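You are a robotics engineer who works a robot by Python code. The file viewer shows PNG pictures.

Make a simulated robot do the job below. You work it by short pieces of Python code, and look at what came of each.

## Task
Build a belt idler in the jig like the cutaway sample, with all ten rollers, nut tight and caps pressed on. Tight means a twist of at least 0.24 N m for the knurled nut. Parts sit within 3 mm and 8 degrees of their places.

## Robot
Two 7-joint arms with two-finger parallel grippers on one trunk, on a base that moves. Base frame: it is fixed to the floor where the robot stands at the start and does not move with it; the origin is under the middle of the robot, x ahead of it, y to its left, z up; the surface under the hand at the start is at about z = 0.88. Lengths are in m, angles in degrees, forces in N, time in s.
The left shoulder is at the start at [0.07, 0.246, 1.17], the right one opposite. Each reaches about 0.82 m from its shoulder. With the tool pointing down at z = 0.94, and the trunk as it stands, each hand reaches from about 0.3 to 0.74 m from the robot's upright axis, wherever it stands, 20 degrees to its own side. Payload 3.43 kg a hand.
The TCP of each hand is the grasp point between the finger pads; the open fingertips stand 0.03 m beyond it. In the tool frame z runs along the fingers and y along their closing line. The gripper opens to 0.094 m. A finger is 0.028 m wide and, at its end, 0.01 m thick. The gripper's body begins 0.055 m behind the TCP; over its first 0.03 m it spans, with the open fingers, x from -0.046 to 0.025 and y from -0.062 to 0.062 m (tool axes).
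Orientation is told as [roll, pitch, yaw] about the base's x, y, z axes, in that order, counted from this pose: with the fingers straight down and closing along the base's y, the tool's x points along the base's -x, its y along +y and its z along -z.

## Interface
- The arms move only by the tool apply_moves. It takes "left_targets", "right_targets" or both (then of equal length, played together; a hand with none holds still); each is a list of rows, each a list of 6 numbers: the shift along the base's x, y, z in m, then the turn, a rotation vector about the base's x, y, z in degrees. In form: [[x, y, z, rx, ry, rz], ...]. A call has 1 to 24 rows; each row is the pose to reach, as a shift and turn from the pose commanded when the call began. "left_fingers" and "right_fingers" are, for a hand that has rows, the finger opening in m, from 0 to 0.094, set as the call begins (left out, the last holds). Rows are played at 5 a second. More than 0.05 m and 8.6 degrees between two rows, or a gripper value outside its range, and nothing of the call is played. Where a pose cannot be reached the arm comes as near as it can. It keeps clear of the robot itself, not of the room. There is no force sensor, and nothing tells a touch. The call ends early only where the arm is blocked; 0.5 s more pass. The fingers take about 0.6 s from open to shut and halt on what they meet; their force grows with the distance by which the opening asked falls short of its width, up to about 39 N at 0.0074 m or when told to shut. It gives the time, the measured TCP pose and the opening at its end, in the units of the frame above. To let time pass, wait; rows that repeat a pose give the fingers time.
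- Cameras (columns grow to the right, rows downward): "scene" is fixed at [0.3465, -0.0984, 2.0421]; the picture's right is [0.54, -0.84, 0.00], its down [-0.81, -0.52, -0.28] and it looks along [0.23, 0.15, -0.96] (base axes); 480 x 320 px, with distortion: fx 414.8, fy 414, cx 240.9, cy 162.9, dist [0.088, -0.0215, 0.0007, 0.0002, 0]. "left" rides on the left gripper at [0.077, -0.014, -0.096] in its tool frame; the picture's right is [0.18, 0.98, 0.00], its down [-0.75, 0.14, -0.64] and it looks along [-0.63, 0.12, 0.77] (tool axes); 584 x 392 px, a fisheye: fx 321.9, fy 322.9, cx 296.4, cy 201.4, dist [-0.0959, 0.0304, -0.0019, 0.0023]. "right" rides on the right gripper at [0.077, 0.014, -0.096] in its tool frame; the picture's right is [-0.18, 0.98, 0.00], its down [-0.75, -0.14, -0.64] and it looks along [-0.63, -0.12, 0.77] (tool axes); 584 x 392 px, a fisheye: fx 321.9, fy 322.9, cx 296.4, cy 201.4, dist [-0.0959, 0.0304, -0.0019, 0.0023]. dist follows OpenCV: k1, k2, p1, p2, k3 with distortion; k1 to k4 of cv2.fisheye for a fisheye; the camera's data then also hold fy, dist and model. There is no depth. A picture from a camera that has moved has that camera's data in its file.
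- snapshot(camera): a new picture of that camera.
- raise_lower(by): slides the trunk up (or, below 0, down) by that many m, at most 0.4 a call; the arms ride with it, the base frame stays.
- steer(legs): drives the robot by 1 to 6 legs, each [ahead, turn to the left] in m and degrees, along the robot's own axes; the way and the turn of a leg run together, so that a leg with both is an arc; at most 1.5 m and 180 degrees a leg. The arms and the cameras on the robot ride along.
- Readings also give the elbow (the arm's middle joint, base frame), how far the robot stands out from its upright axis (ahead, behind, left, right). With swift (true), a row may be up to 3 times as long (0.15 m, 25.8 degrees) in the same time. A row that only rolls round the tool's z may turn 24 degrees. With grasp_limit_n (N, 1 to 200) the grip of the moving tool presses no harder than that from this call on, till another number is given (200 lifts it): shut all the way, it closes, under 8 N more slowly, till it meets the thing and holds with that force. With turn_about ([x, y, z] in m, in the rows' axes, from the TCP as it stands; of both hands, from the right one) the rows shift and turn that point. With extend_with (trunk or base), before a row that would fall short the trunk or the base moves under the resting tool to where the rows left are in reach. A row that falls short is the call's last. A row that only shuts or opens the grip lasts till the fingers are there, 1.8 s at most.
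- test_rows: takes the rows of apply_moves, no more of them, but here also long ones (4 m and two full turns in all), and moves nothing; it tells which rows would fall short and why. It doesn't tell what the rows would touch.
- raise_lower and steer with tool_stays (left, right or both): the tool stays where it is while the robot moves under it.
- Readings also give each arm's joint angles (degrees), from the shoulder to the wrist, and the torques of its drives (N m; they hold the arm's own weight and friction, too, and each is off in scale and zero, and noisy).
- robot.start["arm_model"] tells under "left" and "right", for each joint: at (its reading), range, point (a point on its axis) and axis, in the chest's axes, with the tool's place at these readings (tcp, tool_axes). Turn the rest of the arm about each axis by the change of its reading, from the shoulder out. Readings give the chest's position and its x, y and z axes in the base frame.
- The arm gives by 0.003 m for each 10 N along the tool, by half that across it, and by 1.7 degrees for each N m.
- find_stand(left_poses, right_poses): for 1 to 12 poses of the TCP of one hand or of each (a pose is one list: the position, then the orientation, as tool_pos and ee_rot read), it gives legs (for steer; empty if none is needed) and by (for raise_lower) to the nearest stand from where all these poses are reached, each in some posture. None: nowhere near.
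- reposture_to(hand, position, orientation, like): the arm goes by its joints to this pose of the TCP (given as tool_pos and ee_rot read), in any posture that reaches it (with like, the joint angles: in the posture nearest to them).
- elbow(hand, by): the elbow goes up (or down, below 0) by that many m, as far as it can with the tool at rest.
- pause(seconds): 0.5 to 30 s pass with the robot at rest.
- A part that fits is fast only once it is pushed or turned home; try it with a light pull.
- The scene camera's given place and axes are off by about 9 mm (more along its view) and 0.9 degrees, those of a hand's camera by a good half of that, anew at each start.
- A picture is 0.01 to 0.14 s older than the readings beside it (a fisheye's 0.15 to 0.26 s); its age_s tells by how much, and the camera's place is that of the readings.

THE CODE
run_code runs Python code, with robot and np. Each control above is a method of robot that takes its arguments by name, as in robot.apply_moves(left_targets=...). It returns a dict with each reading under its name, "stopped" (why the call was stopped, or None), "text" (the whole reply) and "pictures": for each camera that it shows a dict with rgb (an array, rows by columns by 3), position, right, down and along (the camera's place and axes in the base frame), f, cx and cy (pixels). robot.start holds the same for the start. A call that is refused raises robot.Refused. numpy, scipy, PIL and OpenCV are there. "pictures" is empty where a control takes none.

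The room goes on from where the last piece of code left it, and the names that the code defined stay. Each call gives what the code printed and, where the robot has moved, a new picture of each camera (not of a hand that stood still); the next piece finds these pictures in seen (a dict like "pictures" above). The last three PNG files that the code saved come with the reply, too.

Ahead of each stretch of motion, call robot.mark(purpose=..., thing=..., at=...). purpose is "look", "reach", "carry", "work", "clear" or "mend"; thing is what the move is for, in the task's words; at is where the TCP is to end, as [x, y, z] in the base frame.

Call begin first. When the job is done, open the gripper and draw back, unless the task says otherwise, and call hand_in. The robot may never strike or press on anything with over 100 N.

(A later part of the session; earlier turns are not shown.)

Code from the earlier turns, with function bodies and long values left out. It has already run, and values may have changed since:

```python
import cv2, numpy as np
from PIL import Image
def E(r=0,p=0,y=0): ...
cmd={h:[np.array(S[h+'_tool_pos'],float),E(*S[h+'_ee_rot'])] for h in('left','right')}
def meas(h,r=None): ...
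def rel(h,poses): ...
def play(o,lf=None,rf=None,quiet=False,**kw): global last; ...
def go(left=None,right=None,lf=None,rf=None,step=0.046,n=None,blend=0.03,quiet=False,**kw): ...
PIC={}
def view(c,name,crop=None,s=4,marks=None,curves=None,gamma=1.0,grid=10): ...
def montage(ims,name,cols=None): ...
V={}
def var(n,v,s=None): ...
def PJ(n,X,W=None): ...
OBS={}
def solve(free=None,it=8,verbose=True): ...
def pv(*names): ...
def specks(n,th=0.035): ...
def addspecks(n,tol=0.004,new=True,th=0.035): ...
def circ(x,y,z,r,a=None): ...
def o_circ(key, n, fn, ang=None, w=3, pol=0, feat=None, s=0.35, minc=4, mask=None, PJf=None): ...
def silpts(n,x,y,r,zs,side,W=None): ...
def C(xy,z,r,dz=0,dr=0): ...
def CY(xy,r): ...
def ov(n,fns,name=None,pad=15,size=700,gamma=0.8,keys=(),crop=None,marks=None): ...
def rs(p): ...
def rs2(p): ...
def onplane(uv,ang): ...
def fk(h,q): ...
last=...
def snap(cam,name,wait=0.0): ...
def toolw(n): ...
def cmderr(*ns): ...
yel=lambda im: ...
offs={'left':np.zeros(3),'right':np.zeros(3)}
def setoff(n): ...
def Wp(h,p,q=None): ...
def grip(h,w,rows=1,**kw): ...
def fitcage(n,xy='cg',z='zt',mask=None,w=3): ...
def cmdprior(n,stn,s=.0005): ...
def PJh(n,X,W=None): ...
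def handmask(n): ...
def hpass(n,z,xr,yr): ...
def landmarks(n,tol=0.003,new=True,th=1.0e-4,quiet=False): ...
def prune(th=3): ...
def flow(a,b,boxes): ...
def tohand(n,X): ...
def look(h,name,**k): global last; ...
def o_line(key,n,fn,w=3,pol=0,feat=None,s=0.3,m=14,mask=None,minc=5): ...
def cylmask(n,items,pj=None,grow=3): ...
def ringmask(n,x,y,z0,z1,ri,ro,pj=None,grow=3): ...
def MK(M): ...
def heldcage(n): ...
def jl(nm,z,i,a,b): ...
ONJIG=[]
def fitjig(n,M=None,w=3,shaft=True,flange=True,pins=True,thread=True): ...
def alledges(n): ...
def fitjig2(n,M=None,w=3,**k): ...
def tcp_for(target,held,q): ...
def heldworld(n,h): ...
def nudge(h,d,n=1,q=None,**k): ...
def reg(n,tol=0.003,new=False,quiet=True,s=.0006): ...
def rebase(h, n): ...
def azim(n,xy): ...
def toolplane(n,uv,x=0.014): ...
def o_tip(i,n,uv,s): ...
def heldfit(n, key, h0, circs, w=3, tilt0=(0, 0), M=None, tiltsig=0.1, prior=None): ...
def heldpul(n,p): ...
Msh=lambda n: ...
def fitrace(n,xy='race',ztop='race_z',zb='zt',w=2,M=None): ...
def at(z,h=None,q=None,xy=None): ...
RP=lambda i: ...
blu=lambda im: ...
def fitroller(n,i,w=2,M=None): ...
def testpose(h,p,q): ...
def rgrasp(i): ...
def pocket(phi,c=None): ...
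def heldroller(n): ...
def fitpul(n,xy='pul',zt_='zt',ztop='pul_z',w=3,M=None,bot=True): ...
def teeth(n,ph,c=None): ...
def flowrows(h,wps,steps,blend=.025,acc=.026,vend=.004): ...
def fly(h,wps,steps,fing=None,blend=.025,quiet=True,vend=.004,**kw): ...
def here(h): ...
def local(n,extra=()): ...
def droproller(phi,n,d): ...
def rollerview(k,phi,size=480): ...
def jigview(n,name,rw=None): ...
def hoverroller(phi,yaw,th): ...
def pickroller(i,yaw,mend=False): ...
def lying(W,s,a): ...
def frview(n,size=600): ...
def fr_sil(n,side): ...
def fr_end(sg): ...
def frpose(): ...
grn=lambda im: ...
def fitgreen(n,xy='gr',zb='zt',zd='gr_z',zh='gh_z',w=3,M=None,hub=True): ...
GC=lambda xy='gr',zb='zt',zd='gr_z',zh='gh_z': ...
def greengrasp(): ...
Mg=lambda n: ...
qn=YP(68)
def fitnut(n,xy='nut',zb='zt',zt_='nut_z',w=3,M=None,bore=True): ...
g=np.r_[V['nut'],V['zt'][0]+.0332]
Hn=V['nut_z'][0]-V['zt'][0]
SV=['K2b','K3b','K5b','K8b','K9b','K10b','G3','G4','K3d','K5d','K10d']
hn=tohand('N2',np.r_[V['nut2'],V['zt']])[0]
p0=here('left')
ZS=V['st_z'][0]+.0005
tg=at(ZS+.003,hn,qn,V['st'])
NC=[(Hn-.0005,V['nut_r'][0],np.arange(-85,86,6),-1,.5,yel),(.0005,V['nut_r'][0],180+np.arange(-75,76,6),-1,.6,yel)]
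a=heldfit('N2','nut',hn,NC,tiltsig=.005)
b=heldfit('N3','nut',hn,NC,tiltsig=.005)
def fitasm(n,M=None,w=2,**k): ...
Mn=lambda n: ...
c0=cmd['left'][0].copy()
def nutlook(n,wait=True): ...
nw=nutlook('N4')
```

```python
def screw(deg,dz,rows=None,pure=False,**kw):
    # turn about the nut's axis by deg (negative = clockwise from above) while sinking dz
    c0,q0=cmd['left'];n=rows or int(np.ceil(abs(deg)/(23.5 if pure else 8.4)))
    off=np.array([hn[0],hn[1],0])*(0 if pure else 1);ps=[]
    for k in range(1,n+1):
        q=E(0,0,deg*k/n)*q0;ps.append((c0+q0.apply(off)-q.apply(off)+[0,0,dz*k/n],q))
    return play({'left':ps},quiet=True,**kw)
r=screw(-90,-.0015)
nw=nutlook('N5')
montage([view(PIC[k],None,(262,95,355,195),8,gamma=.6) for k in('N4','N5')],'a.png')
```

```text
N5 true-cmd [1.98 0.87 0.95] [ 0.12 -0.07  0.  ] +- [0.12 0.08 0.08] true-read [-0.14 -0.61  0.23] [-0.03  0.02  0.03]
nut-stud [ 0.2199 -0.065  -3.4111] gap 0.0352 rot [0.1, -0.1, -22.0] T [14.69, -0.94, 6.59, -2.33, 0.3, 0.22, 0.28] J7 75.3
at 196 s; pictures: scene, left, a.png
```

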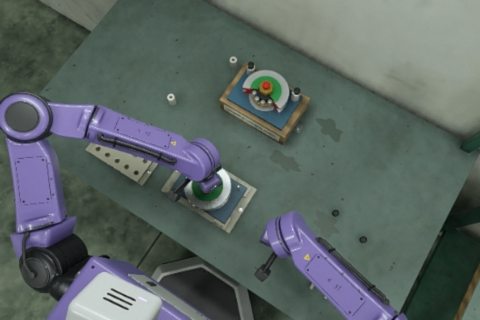

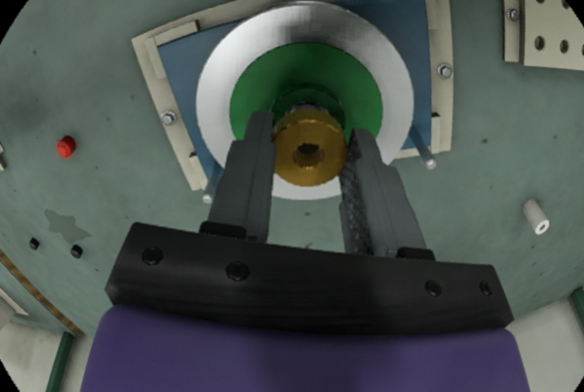

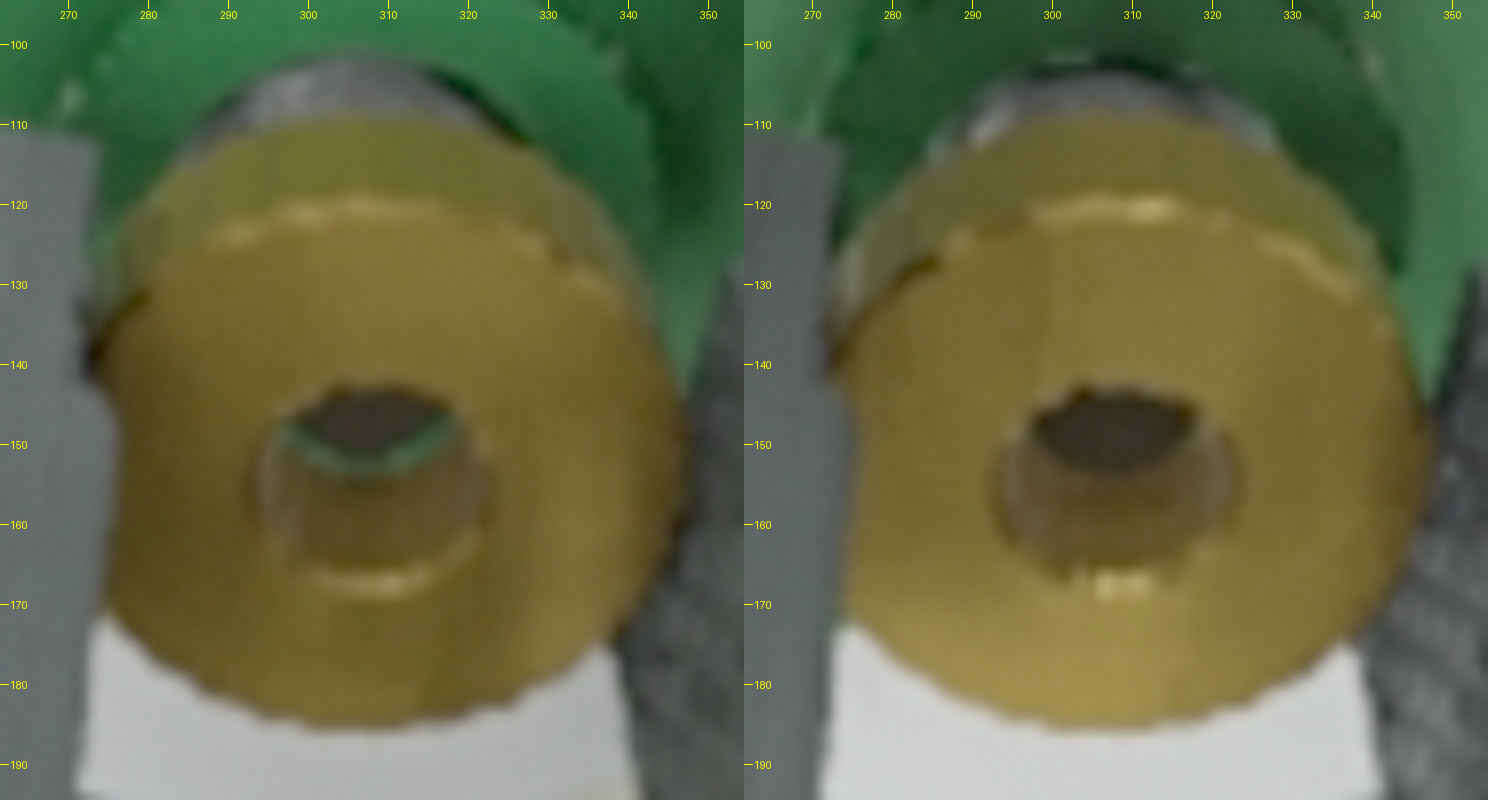

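```python
r=nudge('left',(0,0,-.003),n=2,quiet=True)
nw=nutlook('N6');flow('N5','N6',[(280,112,335,135),(280,170,335,190)])
```

```text
N6 true-cmd [1.81 1.48 1.15] [ 0.05 -0.06  0.06] +- [0.12 0.08 0.08] true-read [-0.27  1.05  0.44] [0.02 0.01 0.05]
nut-stud [ 0.0467  0.5037 -6.2077] gap 0.0352 rot [0.1, -0.1, -22.0] T [13.68, -1.02, 6.74, -2.22, 0.3, 0.07, 0.23] J7 75.2
(280, 112) [-0.06  0.13] 0.944
(280, 170) [-0.09  0.02] 0.999
at 197 s; pictures: scene
```

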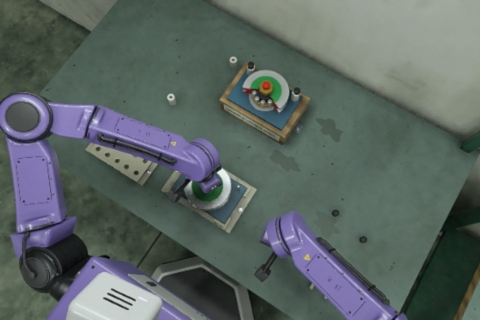

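```python
for k in range(3):
    r=nudge('left',(0,-.0002 if k==0 else 0,-.005),n=2,quiet=True)
    n='N7%d'%k;nw=nutlook(n);flow('N6',n,[(280,170,335,190)])
    if r['stopped'] or (toolw(n)[0][2]-PIC[n]['cmd'][0][2])>.002: break
view(PIC[n],'a.png',(220,60,400,230),6,gamma=.6)
```

```text
N70 true-cmd [1.5  1.22 1.29] [ 0.09 -0.05  0.05] +- [0.11 0.08 0.07] true-read [-0.34  0.67 -0.05] [-0.07 -0.01  0.03]
nut-stud [ -0.2719   0.0746 -11.0701] gap 0.0352 rot [0.1, -0.1, -22.0] T [14.43, -0.88, 6.86, -2.18, 0.29, 0.2, 0.23] J7 75.3
(280, 170) [-0.9   1.28] 0.913
N71 true-cmd [1.96 1.12 1.71] [ 0.11 -0.05  0.09] +- [0.11 0.08 0.07] true-read [-0.13  0.34 -0.1 ] [0.05 0.02 0.07]
nut-stud [  0.1918  -0.0125 -15.6484] gap 0.035 rot [0.1, 0.0, -22.0] T [14.72, -0.73, 6.57, -1.55, 0.32, 0.09, 0.25] J7 75.3
(280, 170) [14.58 -3.64] 0.801
N72 true-cmd [1.93 1.   6.69] [ 0.12 -0.21  0.04] +- [0.16 0.13 0.09] true-read [ 0.39  0.22 -0.29] [0.04 0.07 0.05]
nut-stud [  0.2514  -0.1264 -15.6662] gap 0.035 rot [0.2, -0.2, -22.0] T [10.62, -2.05, 3.39, -0.55, 0.37, 0.46, 0.24] J7 75.1
(280, 170) [14.55 -3.79] 0.799
at 201 s; pictures: scene, left, a.png
```

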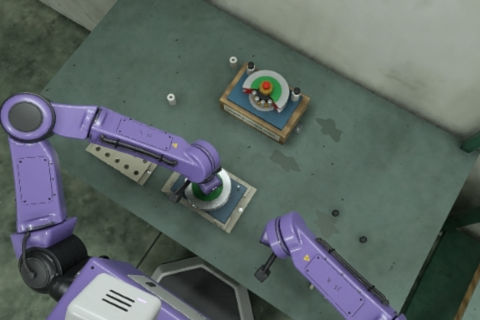

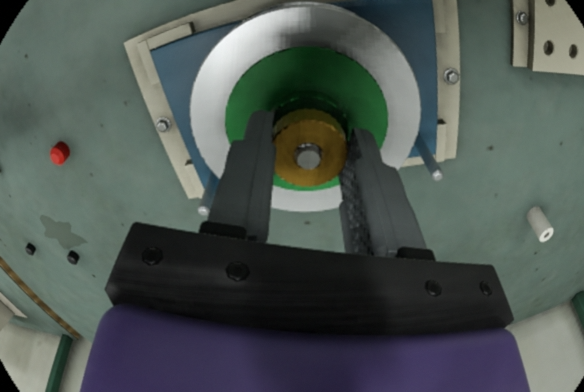

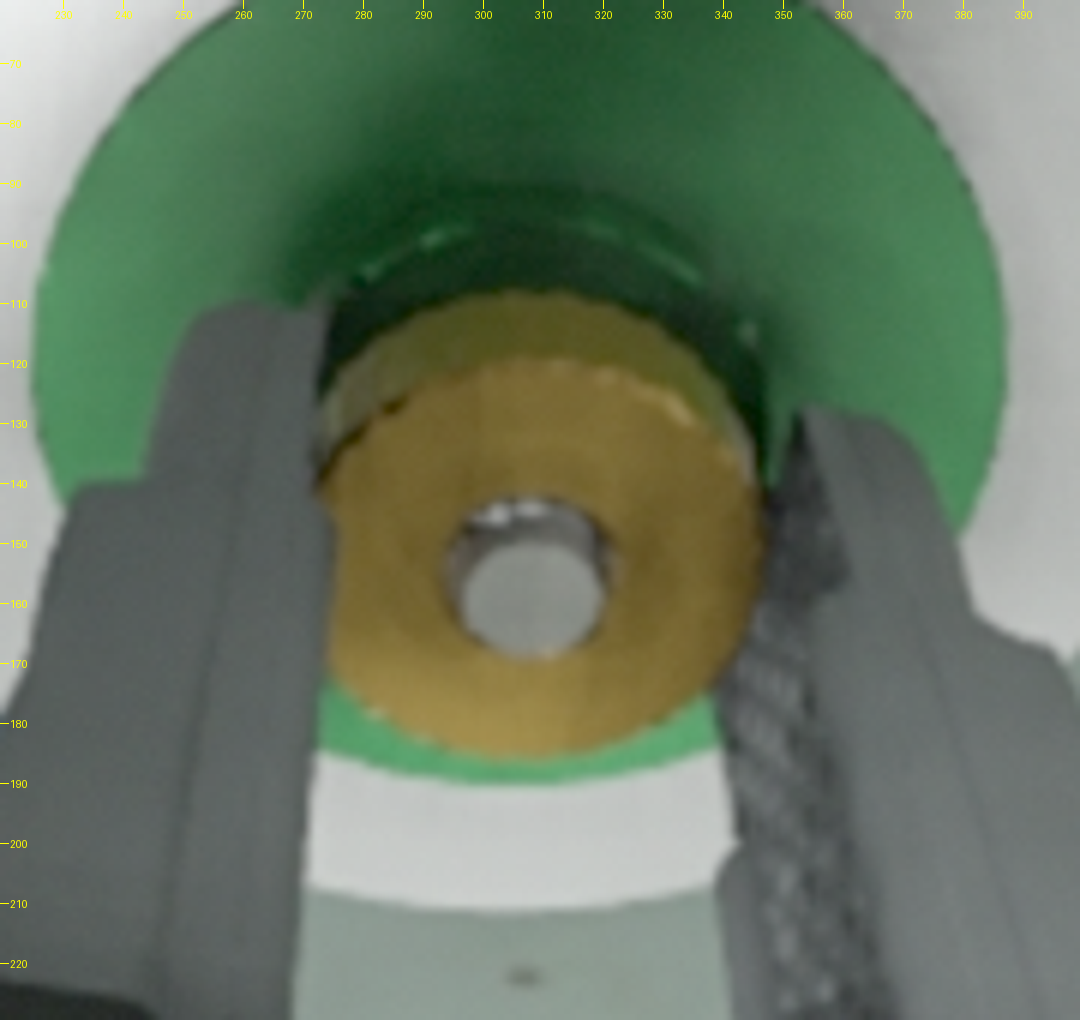

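```python
def rollrows(h,deg,first_dz=0.,step=23.0):
    c0,q0=cmd[h];ps=[];done=0
    if first_dz: done=np.sign(deg)*6;c0=c0+[0,0,first_dz];ps.append((c0,E(0,0,done)*q0))
    n=int(np.ceil(abs(deg-done)/step))
    for k in range(1,n+1): ps.append((c0,E(0,0,done+(deg-done)*k/n)*q0))
    return ps
ps=rollrows('left',-228,.0035)
print(robot.test_rows(left_targets=rel('left',ps))['text'])
```

```text
every row is in reach
at 201 s; pictures: scene
```

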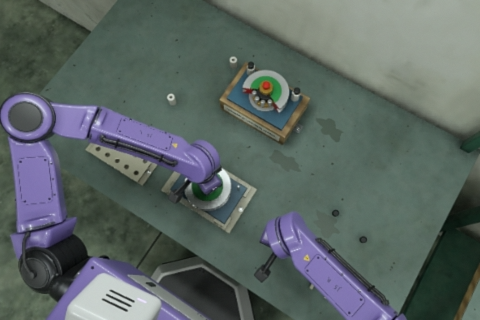

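```python
r=play({'left':ps})
nw=nutlook('N8');print(last['text'][:900])
view(PIC['N8'],'a.png',(220,60,400,230),6,gamma=.6)
```

```text
left [0.5097 0.1204 0.9885] [0.2, 0.1, 109.6] gap 0.035 err [3.1355 0.9264 2.4331] J [88.2, 46.8, 92.9, 122.9, -53.4, -112.2, -137.5]
right [ 0.4693 -0.1275  1.0408] [0.1, -0.1, 8.0] gap 0.0602 err [ 1.7689 -1.967   1.608 ] J [133.1, 44.6, 59.5, 130.5, 88.8, 87.4, -139.4]
t 203.6 stopped None chest [0.1106, -0.0012, 1.1708]
N8 true-cmd [2.49 0.63 2.13] [-0.07  0.09 -0.3 ] +- [0.12 0.13 0.11] true-read [ 0.2  -0.48  0.28] [ 0.01 -0.07  0.03]
nut-stud [  0.0439   0.1151 -16.7285] gap 0.035 rot [0.2, 0.1, 109.5] T [13.16, -0.43, 5.98, 0.55, 0.76, 0.14, 0.21] J7 -137.6
clock: 204.1
left_tool_pos: [0.5097, 0.1204, 0.9885]
left_ee_rot: [0.2, 0.1, 109.5]
left_finger_gap: 0.035
left_joint angles: [88.1, 46.8, 93.0, 122.9, -53.3, -112.3, -137.6]
left_joint torques: [13.16, -0.43, 5.98, 0.55, 0.76, 0.14, 0.21]
left_elbow: [0.401, 0.4334, 1.1693]
right_tool_pos: [0.4693, -0.1274, 1.0409]
right_ee_rot: [0.1, -0.2, 8.0]
right_finger_gap: 0.0602
right_joint angles: [133.1, 44.6, 59.5, 130.5, 88.7, 87.4, -139.4]
right_joint torques: [10.05, -0.74, 6.62, -3.23, 0.1, 0.08, -0.06]
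right_elbow: [0.3553, -0.4348, 1.3136]
trunk travel left (down, up): [-0.751, 0.089]
robot x, y, heading: [0.1106, 0.0004, 0.1]
stands out: [0.462, 0.272, 0.501, 0.506]
chest position: [0.1106, -0.0012, 1.1707]
chest axes: [[1.0, -0.0001, -0.0005], [0.0001, 1.0, 0.0003], [0.0005, -0.0003, 1.0]]
at 204 s; pictures: scene, left, a.png
```

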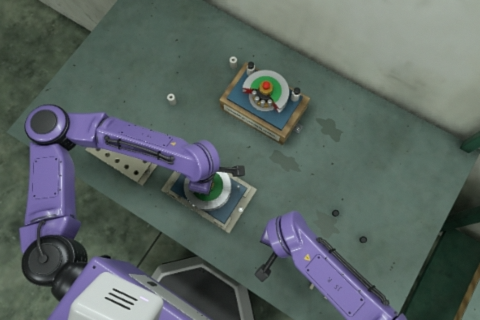

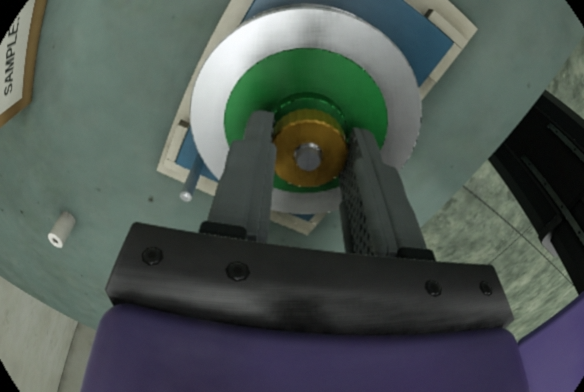

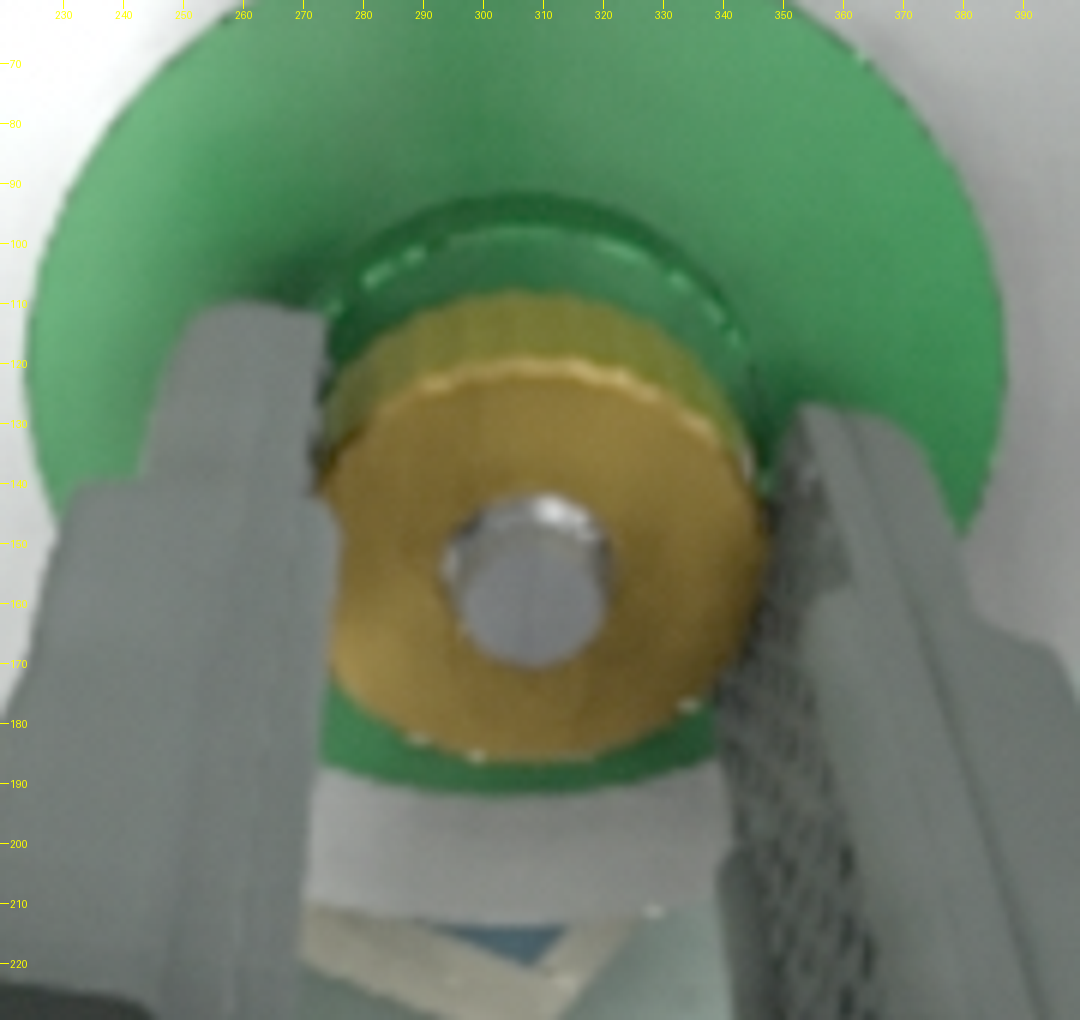

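```python
NZ=[nw[2]];offs['left']=np.array([.002,.0009,.001]);ST=[0]
def stroke(back,fwd,step=23.0,limit=22):
    c0,q0=cmd['left'];tg=np.r_[V['st'],NZ[0]+.0334]-offs['left'];ps=[(tg,E(0,0,4)*q0)]
    n=int(np.ceil((back-4)/23.5));ps+=[(tg,E(0,0,4+(back-4)*k/n)*q0) for k in range(1,n+1)]
    r=play({'left':ps},lf=.05,quiet=True)
    if r['stopped']: raise RuntimeError
    j0=r['left_joint angles'][6];e0=r['left_elbow']
    r=grip('left',0.0,quiet=True,grasp_limit_n=limit);g=r['left_finger_gap']
    if fwd:
        r=play({'left':rollrows('left',-fwd,-fwd/360*.00175/2,step)},quiet=True)
        NZ[0]-=fwd/360*.00175
    ST[0]+=1;print('stroke',ST[0],'j7',j0,'->',r['left_joint angles'][6],'gap',g,'elbow',e0,r['left_elbow'],'yaw err',np.degrees((meas('left')[1]*cmd['left'][1].inv()).as_rotvec()[2]).round(2),'T7',r['left_joint torques'][6],r['stopped'])
    return r
c0,q0=cmd['left'];print(robot.test_rows(left_targets=rel('left',[(c0,E(0,0,a)*q0) for a in np.linspace(22,310,14)]))['text'])
stroke(310,310)
hn=np.array([0,0,-.0334]);nw=nutlook('N9');print(NZ[0]-.9715)
view(PIC['N9'],'a.png',(220,60,400,230),6,gamma=.6)
```

```text
left hand would fall short: row 9, 10, 11, 12, 13 (row 9: joint 6, 7 at its end (1 is at the shoulder); short by 0.001 m and 92.0 degrees; another posture of the arm reaches the last pose; with extend_with the robot looks for a place from which the rows are in reach)
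stroke 1 j7 145.0 -> -137.5 gap 0.035 elbow [0.3754, 0.3754, 1.3451] [0.3975, 0.437, 1.167] yaw err -0.3 T7 0.28 None
N9 true-cmd [1.92 1.45 0.54] [ 0.05  0.19 -0.21] +- [0.12 0.12 0.11] true-read [ 0.39 -0.38  0.85] [ 0.06 -0.14  0.12]
nut-stud [ -0.1909   0.5803 -17.9422] gap 0.035 rot [0.2, 0.0, 109.8] T [16.27, -0.97, 9.23, 0.49, 0.52, 0.38, 0.26] J7 -137.4
-0.01823546747962268
at 214 s; pictures: scene, a.png
```

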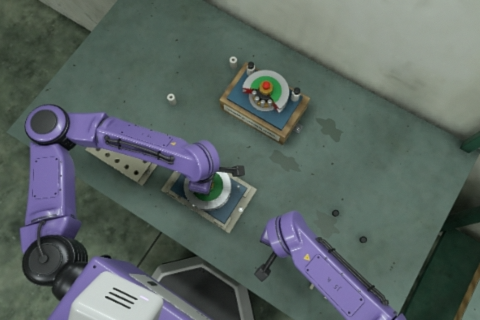

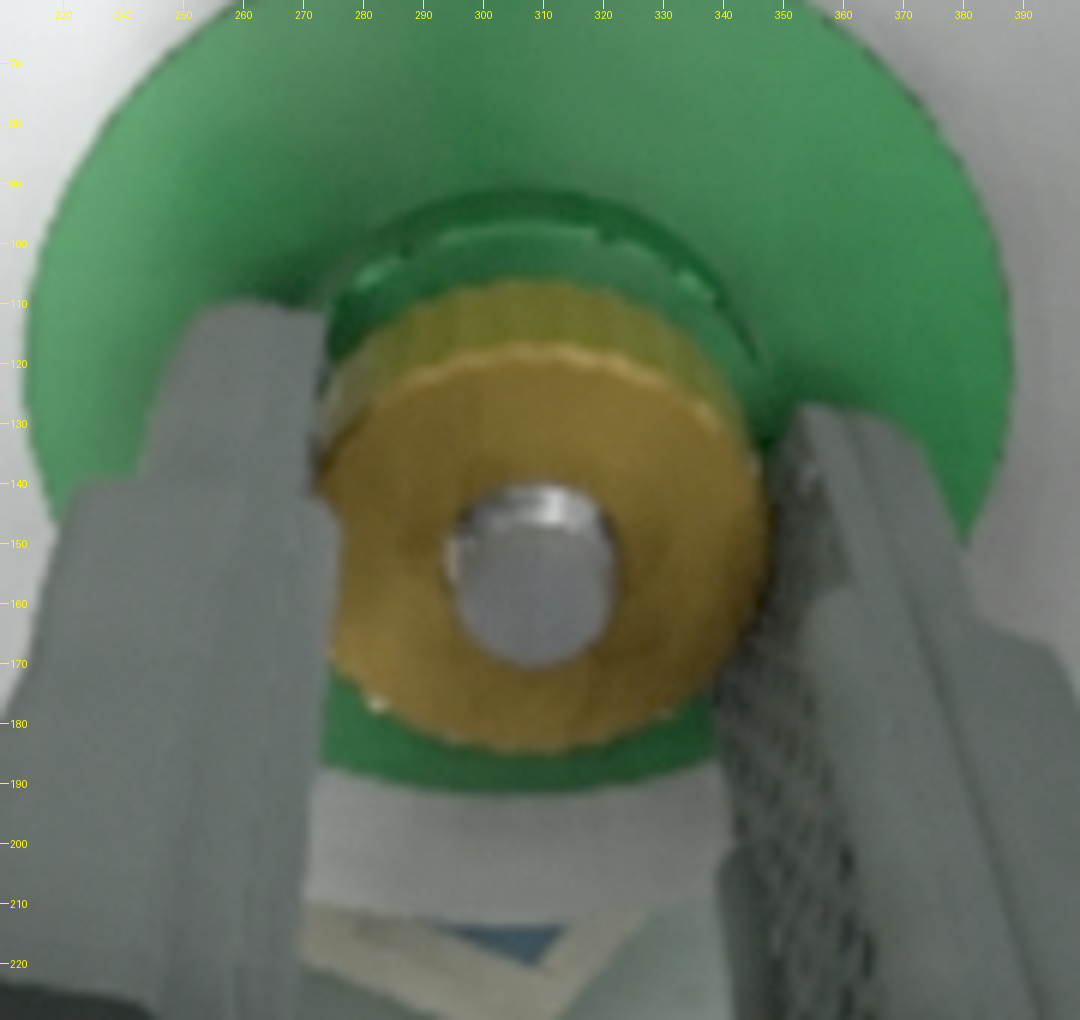

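```python
import inspect
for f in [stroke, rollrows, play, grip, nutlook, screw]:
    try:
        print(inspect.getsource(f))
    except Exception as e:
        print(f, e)
print(NZ, cmd['left'][0], cmd['left'][1].as_euler('xyz',degrees=True))
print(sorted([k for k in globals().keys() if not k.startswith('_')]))
```

```text
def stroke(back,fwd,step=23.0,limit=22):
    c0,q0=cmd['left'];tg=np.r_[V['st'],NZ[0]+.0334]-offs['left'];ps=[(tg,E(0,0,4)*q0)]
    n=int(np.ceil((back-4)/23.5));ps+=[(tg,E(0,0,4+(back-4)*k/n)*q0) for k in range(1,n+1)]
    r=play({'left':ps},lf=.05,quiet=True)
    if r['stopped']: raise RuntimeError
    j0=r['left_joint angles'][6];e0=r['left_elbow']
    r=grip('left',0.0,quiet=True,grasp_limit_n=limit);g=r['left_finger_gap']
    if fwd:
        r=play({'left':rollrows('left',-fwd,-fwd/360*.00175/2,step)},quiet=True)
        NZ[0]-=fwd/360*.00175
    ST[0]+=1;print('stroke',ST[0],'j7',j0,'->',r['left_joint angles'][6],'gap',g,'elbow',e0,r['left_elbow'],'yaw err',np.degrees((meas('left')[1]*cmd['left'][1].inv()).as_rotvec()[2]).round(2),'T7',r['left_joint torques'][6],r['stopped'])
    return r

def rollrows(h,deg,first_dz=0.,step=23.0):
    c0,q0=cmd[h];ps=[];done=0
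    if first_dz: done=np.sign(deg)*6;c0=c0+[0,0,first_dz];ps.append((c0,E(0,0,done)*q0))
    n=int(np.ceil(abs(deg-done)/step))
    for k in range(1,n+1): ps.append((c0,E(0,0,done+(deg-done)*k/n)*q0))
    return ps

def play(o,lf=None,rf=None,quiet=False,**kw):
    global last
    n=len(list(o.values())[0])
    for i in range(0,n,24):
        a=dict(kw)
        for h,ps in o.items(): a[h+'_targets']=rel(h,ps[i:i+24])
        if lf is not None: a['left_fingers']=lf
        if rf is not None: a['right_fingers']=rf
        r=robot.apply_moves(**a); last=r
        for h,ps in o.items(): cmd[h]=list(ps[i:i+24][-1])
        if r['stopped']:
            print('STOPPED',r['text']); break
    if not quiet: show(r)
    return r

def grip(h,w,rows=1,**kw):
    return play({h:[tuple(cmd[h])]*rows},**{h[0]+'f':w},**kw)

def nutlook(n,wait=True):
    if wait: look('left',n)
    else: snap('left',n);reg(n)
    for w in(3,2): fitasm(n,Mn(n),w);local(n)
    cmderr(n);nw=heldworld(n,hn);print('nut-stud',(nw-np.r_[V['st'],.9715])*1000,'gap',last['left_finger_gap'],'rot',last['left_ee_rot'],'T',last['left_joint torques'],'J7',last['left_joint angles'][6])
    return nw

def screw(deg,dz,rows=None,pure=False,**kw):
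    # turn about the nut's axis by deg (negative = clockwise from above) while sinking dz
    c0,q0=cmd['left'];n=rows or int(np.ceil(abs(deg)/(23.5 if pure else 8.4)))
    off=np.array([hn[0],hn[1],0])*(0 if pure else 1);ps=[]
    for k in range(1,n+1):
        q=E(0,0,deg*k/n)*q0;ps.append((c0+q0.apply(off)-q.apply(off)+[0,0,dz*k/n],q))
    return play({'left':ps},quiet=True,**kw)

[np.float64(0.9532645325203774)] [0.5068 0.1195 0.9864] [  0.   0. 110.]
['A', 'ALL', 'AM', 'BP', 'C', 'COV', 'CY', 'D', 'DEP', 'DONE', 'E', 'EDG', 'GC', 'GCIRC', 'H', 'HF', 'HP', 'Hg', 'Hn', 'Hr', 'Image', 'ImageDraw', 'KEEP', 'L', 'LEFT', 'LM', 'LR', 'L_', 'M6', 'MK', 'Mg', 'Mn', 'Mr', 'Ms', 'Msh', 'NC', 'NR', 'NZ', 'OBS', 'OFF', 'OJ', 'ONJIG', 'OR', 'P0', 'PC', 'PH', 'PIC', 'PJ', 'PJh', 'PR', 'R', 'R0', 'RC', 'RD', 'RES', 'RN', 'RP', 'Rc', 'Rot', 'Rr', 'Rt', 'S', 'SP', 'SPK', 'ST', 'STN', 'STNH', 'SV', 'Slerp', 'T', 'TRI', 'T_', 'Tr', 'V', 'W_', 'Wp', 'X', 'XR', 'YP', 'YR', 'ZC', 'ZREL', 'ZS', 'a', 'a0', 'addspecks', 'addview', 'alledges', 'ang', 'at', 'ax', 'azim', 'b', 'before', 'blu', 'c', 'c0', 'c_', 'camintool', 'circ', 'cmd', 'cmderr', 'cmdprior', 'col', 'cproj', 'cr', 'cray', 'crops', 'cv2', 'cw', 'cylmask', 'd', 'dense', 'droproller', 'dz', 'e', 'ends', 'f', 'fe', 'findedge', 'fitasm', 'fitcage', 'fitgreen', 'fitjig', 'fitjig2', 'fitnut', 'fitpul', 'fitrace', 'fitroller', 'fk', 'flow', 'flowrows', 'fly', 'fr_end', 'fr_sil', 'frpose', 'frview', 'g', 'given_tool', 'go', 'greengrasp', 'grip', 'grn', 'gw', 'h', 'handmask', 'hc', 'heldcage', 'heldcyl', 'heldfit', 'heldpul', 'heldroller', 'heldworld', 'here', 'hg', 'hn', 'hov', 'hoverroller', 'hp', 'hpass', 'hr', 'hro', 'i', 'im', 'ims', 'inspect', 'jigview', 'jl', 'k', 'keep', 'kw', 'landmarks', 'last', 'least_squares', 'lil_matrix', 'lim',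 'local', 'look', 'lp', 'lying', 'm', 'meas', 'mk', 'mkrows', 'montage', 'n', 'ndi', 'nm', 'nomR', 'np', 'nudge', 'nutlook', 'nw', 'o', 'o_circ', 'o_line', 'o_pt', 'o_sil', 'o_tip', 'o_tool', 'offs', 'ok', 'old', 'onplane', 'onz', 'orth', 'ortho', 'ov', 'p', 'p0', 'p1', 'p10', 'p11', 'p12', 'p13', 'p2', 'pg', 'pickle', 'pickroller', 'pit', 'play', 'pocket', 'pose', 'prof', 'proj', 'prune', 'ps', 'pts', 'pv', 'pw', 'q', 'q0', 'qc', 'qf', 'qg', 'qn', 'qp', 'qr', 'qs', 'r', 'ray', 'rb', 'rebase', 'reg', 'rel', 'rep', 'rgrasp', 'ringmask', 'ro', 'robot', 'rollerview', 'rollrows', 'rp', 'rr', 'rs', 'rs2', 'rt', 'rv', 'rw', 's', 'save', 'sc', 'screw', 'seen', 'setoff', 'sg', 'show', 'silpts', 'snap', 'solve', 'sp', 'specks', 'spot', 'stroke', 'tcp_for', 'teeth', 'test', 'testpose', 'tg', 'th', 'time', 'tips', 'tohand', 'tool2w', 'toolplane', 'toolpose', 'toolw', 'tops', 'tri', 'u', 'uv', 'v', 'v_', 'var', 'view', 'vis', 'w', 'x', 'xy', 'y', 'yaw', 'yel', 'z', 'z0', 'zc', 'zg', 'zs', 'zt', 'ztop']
at 214 s; pictures: none, as the robot has not moved
```

```python
robot.mark(purpose='work',thing='knurled nut',at=[float(V['st'][0]),float(V['st'][1]),float(NZ[0]+.0334-.003)])
for k in range(2):
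    r=stroke(310,310)
    ye=np.degrees((meas('left')[1]*cmd['left'][1].inv()).as_rotvec()[2])
    if r['stopped'] or abs(ye)>1.2: break
nw=nutlook('N10');print(NZ,nw)
view(PIC['N10'],'a.png',None,2)
```

```text
stroke 2 j7 145.0 -> -138.2 gap 0.0352 elbow [0.3749, 0.3699, 1.3488] [0.4001, 0.4387, 1.1663] yaw err -0.4 T7 0.17 None
stroke 3 j7 146.1 -> -137.6 gap 0.0356 elbow [0.3768, 0.3769, 1.3383] [0.4004, 0.4374, 1.1646] yaw err -0.4 T7 0.16 None
N10 true-cmd [2.08 0.73 0.45] [-0.01  0.08 -0.41] +- [0.12 0.12 0.11] true-read [ 0.21 -0.44  0.82] [-0.04 -0.04  0.01]
nut-stud [  0.0325  -0.175  -21.0484] gap 0.0355 rot [0.1, 0.0, 109.5] T [14.66, 0.01, 7.7, 0.8, 0.71, 0.06, 0.17] J7 -137.8
[np.float64(0.9502506436314885)] [0.5089 0.1203 0.9505]
at 232 s; pictures: scene, left, a.png
```

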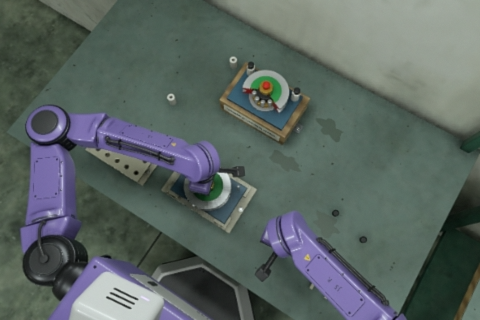

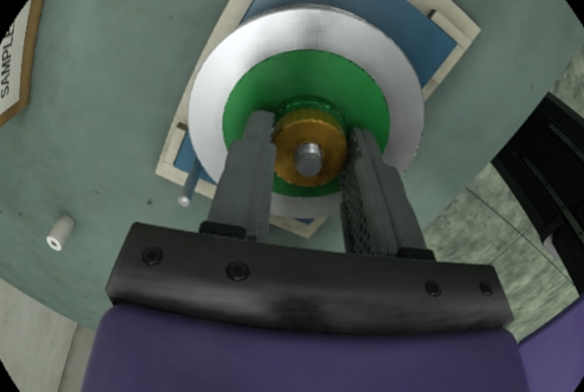

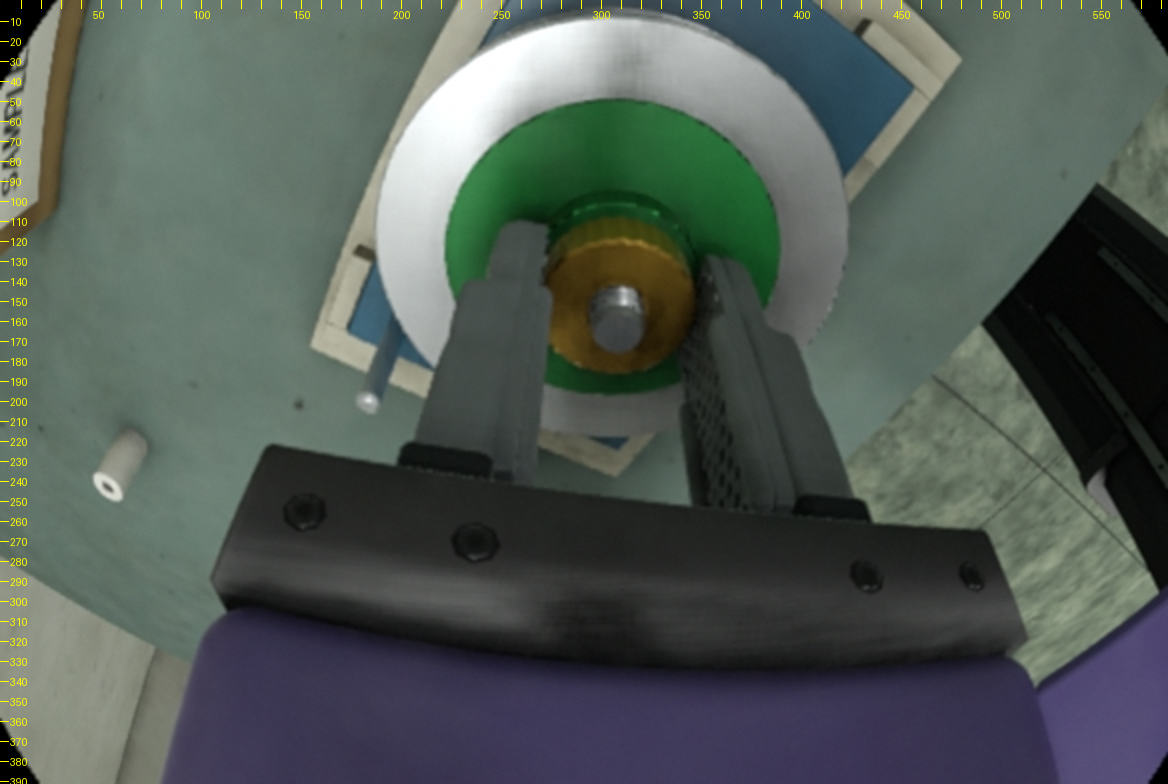

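```python
print(hn,Hn)
pv([k for k in V if not k.startswith('P') and not k.startswith('sp') and len(k)<6 and not (k[0] in 'LRN' and k[1:].isdigit())][:0]) if False else None
print({k:np.round(v,4) for k,v in V.items() if k in ('nut','nutr','nutz','nutt','st','stz','zs','gh','gz','nr','nz','nh')})
print([k for k in V.keys() if not any(ch.isdigit() for ch in k)])
view(PIC['N10'],'a.png',(240,70,380,210),7,gamma=.7)
```

```text
[ 0.      0.     -0.0334] 0.012748503377279286
{'nut': array([0.6277, 0.2388]), 'st': array([0.5088, 0.1204])}
['he_left', 'he_right', 'he_scene', 'zt', 'race', 'race_z', 'race_r', 'race_b', 'sh', 'sh_z', 'fl_z', 'fl_r', 'sm', 'pul', 'pul_z', 'pul_r', 'pul_b', 'cg', 'cg_ro', 'cg_ri', 'pl', 'pl_z', 'jyaw', 'jb', 'jb_z', 'pinR', 'pinL', 'pin_z', 'pin_r', 'sh_r', 'th_r', 'shs_z', 'cgj', 'fa_z', 'pad', 'pj', 'pj_z', 'rj', 'rj_z', 'ro_z', 'ro_r', 'rk_z', 'v_lost', 'fr', 'frL', 'gr', 'gr_r', 'gr_z', 'gh_z', 'gh_r', 'gb_r', 'nut', 'nut_z', 'nut_r', 'nut_b', 'gj', 'gj_b', 'gj_d', 'gj_h', 'st', 'st_z', 'st_r']
at 232 s; pictures: a.png
```

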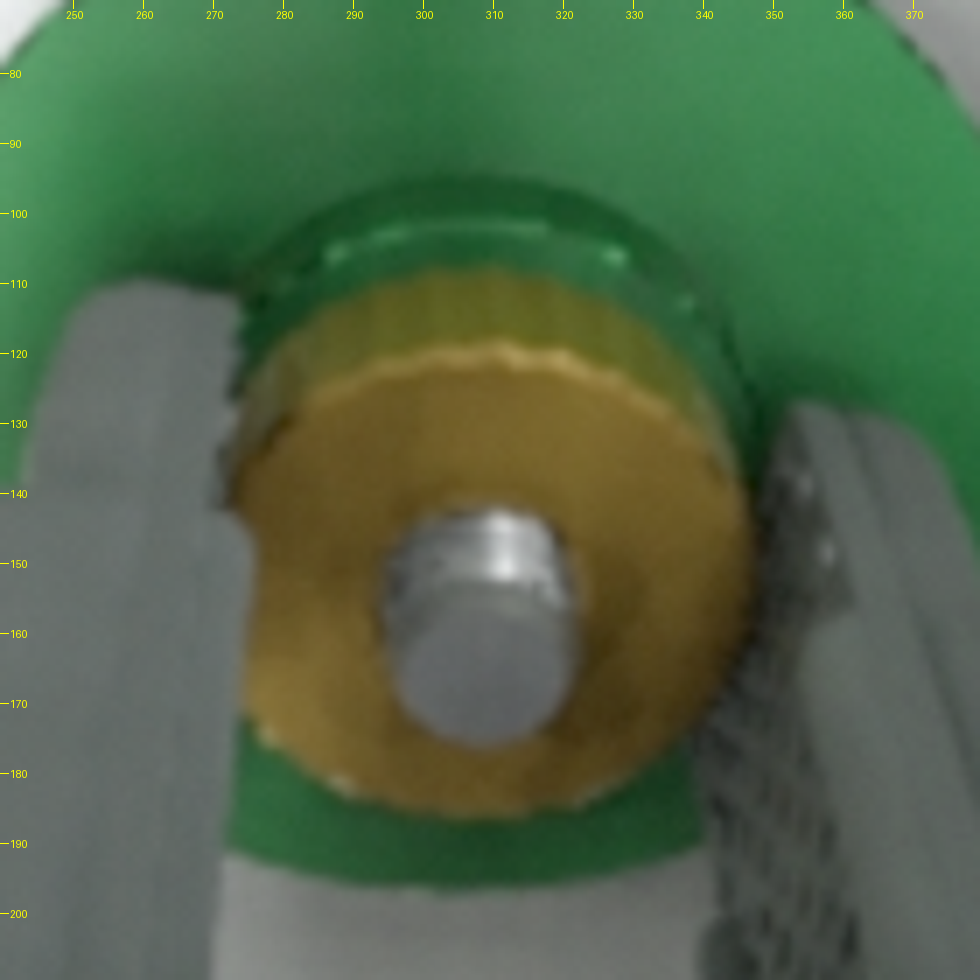

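```python
print({k:V[k] for k in ['gh_r','gh_z','gr_z','gj_h','gj_d','nut_r','nut_z','st_z','st_r','zt']})
x,y=V['st'];nr_=float(V['nut_r'][0]) if np.ndim(V['nut_r']) else float(V['nut_r']);gr_=float(np.ravel(V['gh_r'])[0])
A_=np.arange(0,360,3.)
cur=[PJ('N10',circ(x,y,z,r,A_)) for z,r in [(NZ[0],nr_),(NZ[0]+Hn,nr_),(0.9474,gr_),(0.9715,float(np.ravel(V['st_r'])[0]))]]
view(PIC['N10'],'a.png',(240,70,380,210),7,curves=cur,gamma=.7)
a0=azim('N10',V['st'])
for z in (0.9474,0.9484,0.9504): print(z,PJ('N10',circ(x,y,z,nr_,np.array([a0+180]))),PJ('N10',circ(x,y,z,gr_,np.array([a0+180]))))
```

```text
{'gh_r': array([0.0211]), 'gh_z': array([0.8908]), 'gr_z': array([0.882]), 'gj_h': array([0.9465]), 'gj_d': array([0.938]), 'nut_r': array([0.0179]), 'nut_z': array([0.893]), 'st_z': array([0.9704]), 'st_r': array([0.0057]), 'zt': array([0.8808])}
0.9474 [[305.0146 105.0184]] [[304.623   98.8792]]
0.9484 [[305.0677 105.8555]] [[304.6745  99.6821]]
0.9504 [[305.1755 107.562 ]] [[304.7793 101.3197]]
at 232 s; pictures: a.png
```

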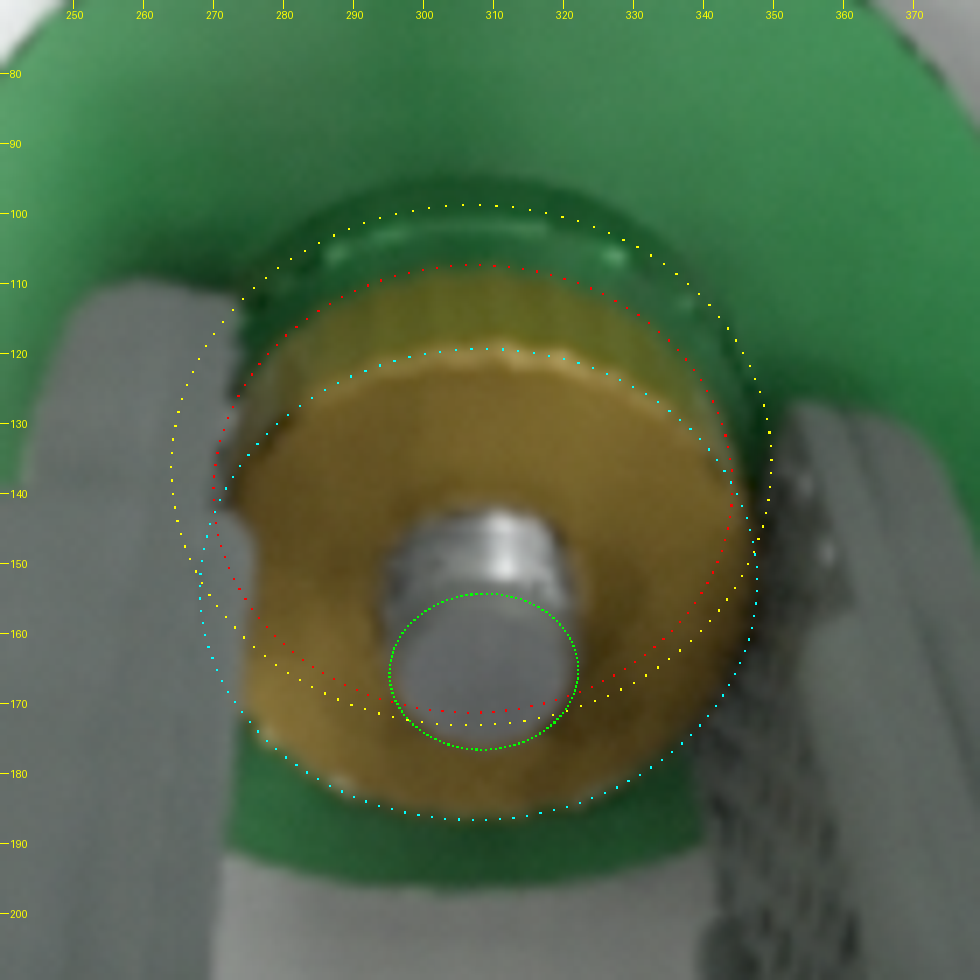

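```python
r=stroke(310,310)
nw=nutlook('N11');print(NZ,nw)
cur=[PJ('N11',circ(x,y,z,r,A_)) for z,r in [(NZ[0],nr_),(NZ[0]+Hn,nr_)]]
view(PIC['N11'],'a.png',(240,70,380,210),7,curves=cur,gamma=.7)
```

```text
stroke 4 j7 146.1 -> -137.3 gap 0.0354 elbow [0.3764, 0.3781, 1.3422] [0.3998, 0.4403, 1.164] yaw err 0.1 T7 0.0 None
N11 true-cmd [1.58 2.17 0.89] [ 0.01 -0.03  0.14] +- [0.12 0.12 0.11] true-read [-0.16 -0.63 -0.11] [ 0.02 -0.03  0.09]
nut-stud [ -0.4065   1.2742 -22.1154] gap 0.0354 rot [0.0, 0.1, 110.1] T [13.49, -1.27, 6.81, 0.78, 0.85, 0.43, 0.07] J7 -137.3
[np.float64(0.948743699187044)] [0.5084 0.1217 0.9494]
at 241 s; pictures: scene, a.png
```

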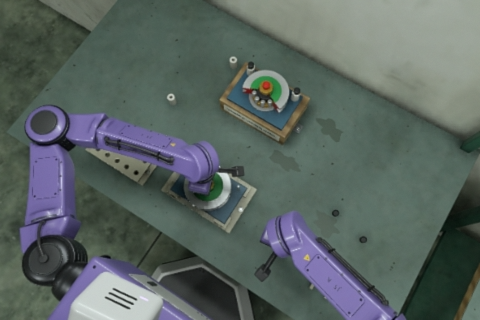

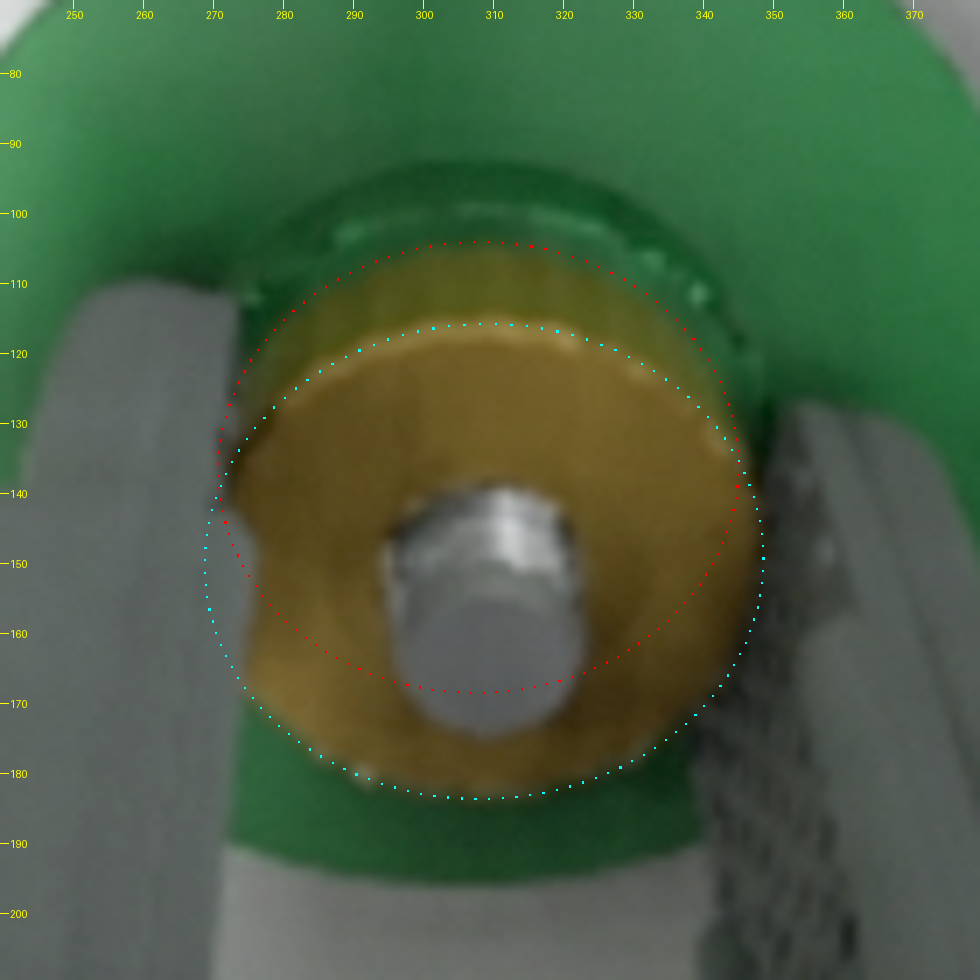

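```python
print([ (j['range']) for j in robot.start['arm_model']['left']['joints']] if 'joints' in robot.start['arm_model']['left'] else robot.start['arm_model']['left'])
a=PIC['N10']['rgb'].astype(float);b=PIC['N11']['rgb'].astype(float)
d=np.clip(128+2*(b-a),0,255).astype(np.uint8)
Image.fromarray(np.vstack([PIC['N11']['rgb'],d])).resize((584*2,392*4),Image.LANCZOS).save('a.png')
```

```text
{'at': [163.39, 24.27, 19.9, 84.77, 5.21, -105.11, 48.92], 'range': [[-66.0, 170.0], [-23.0, 147.0], [-147.0, 147.0], [2.0, 144.0], [-164.0, 164.0], [-164.0, 164.0], [-172.0, 172.0]], 'point': [[0.0699, 0.177, 0.0001], [0.0699, 0.2462, 0.0001], [0.0925, 0.2819, 0.076], [0.1732, 0.356, 0.2491], [0.2812, 0.3399, 0.2694], [0.4997, 0.2782, 0.2571], [0.4997, 0.2782, 0.2021]], 'axis': [[0.0, -1.0, 0.0], [-0.9583, 0.0, 0.2857], [-0.2604, -0.411, -0.8737], [0.2159, 0.8572, -0.4676], [-0.9609, 0.2716, 0.0543], [-0.6531, -0.569, 0.4997], [-0.0005, -0.0002, 1.0]], 'slides': [False, False, False, False, False, False, False], 'tcp': [0.4998, 0.2782, 0.0671], 'tool_axes': [[-1.0, 0.0002, -0.0005], [0.0002, 1.0, 0.0002], [0.0005, 0.0002, -1.0]]}
at 241 s; pictures: a.png
```

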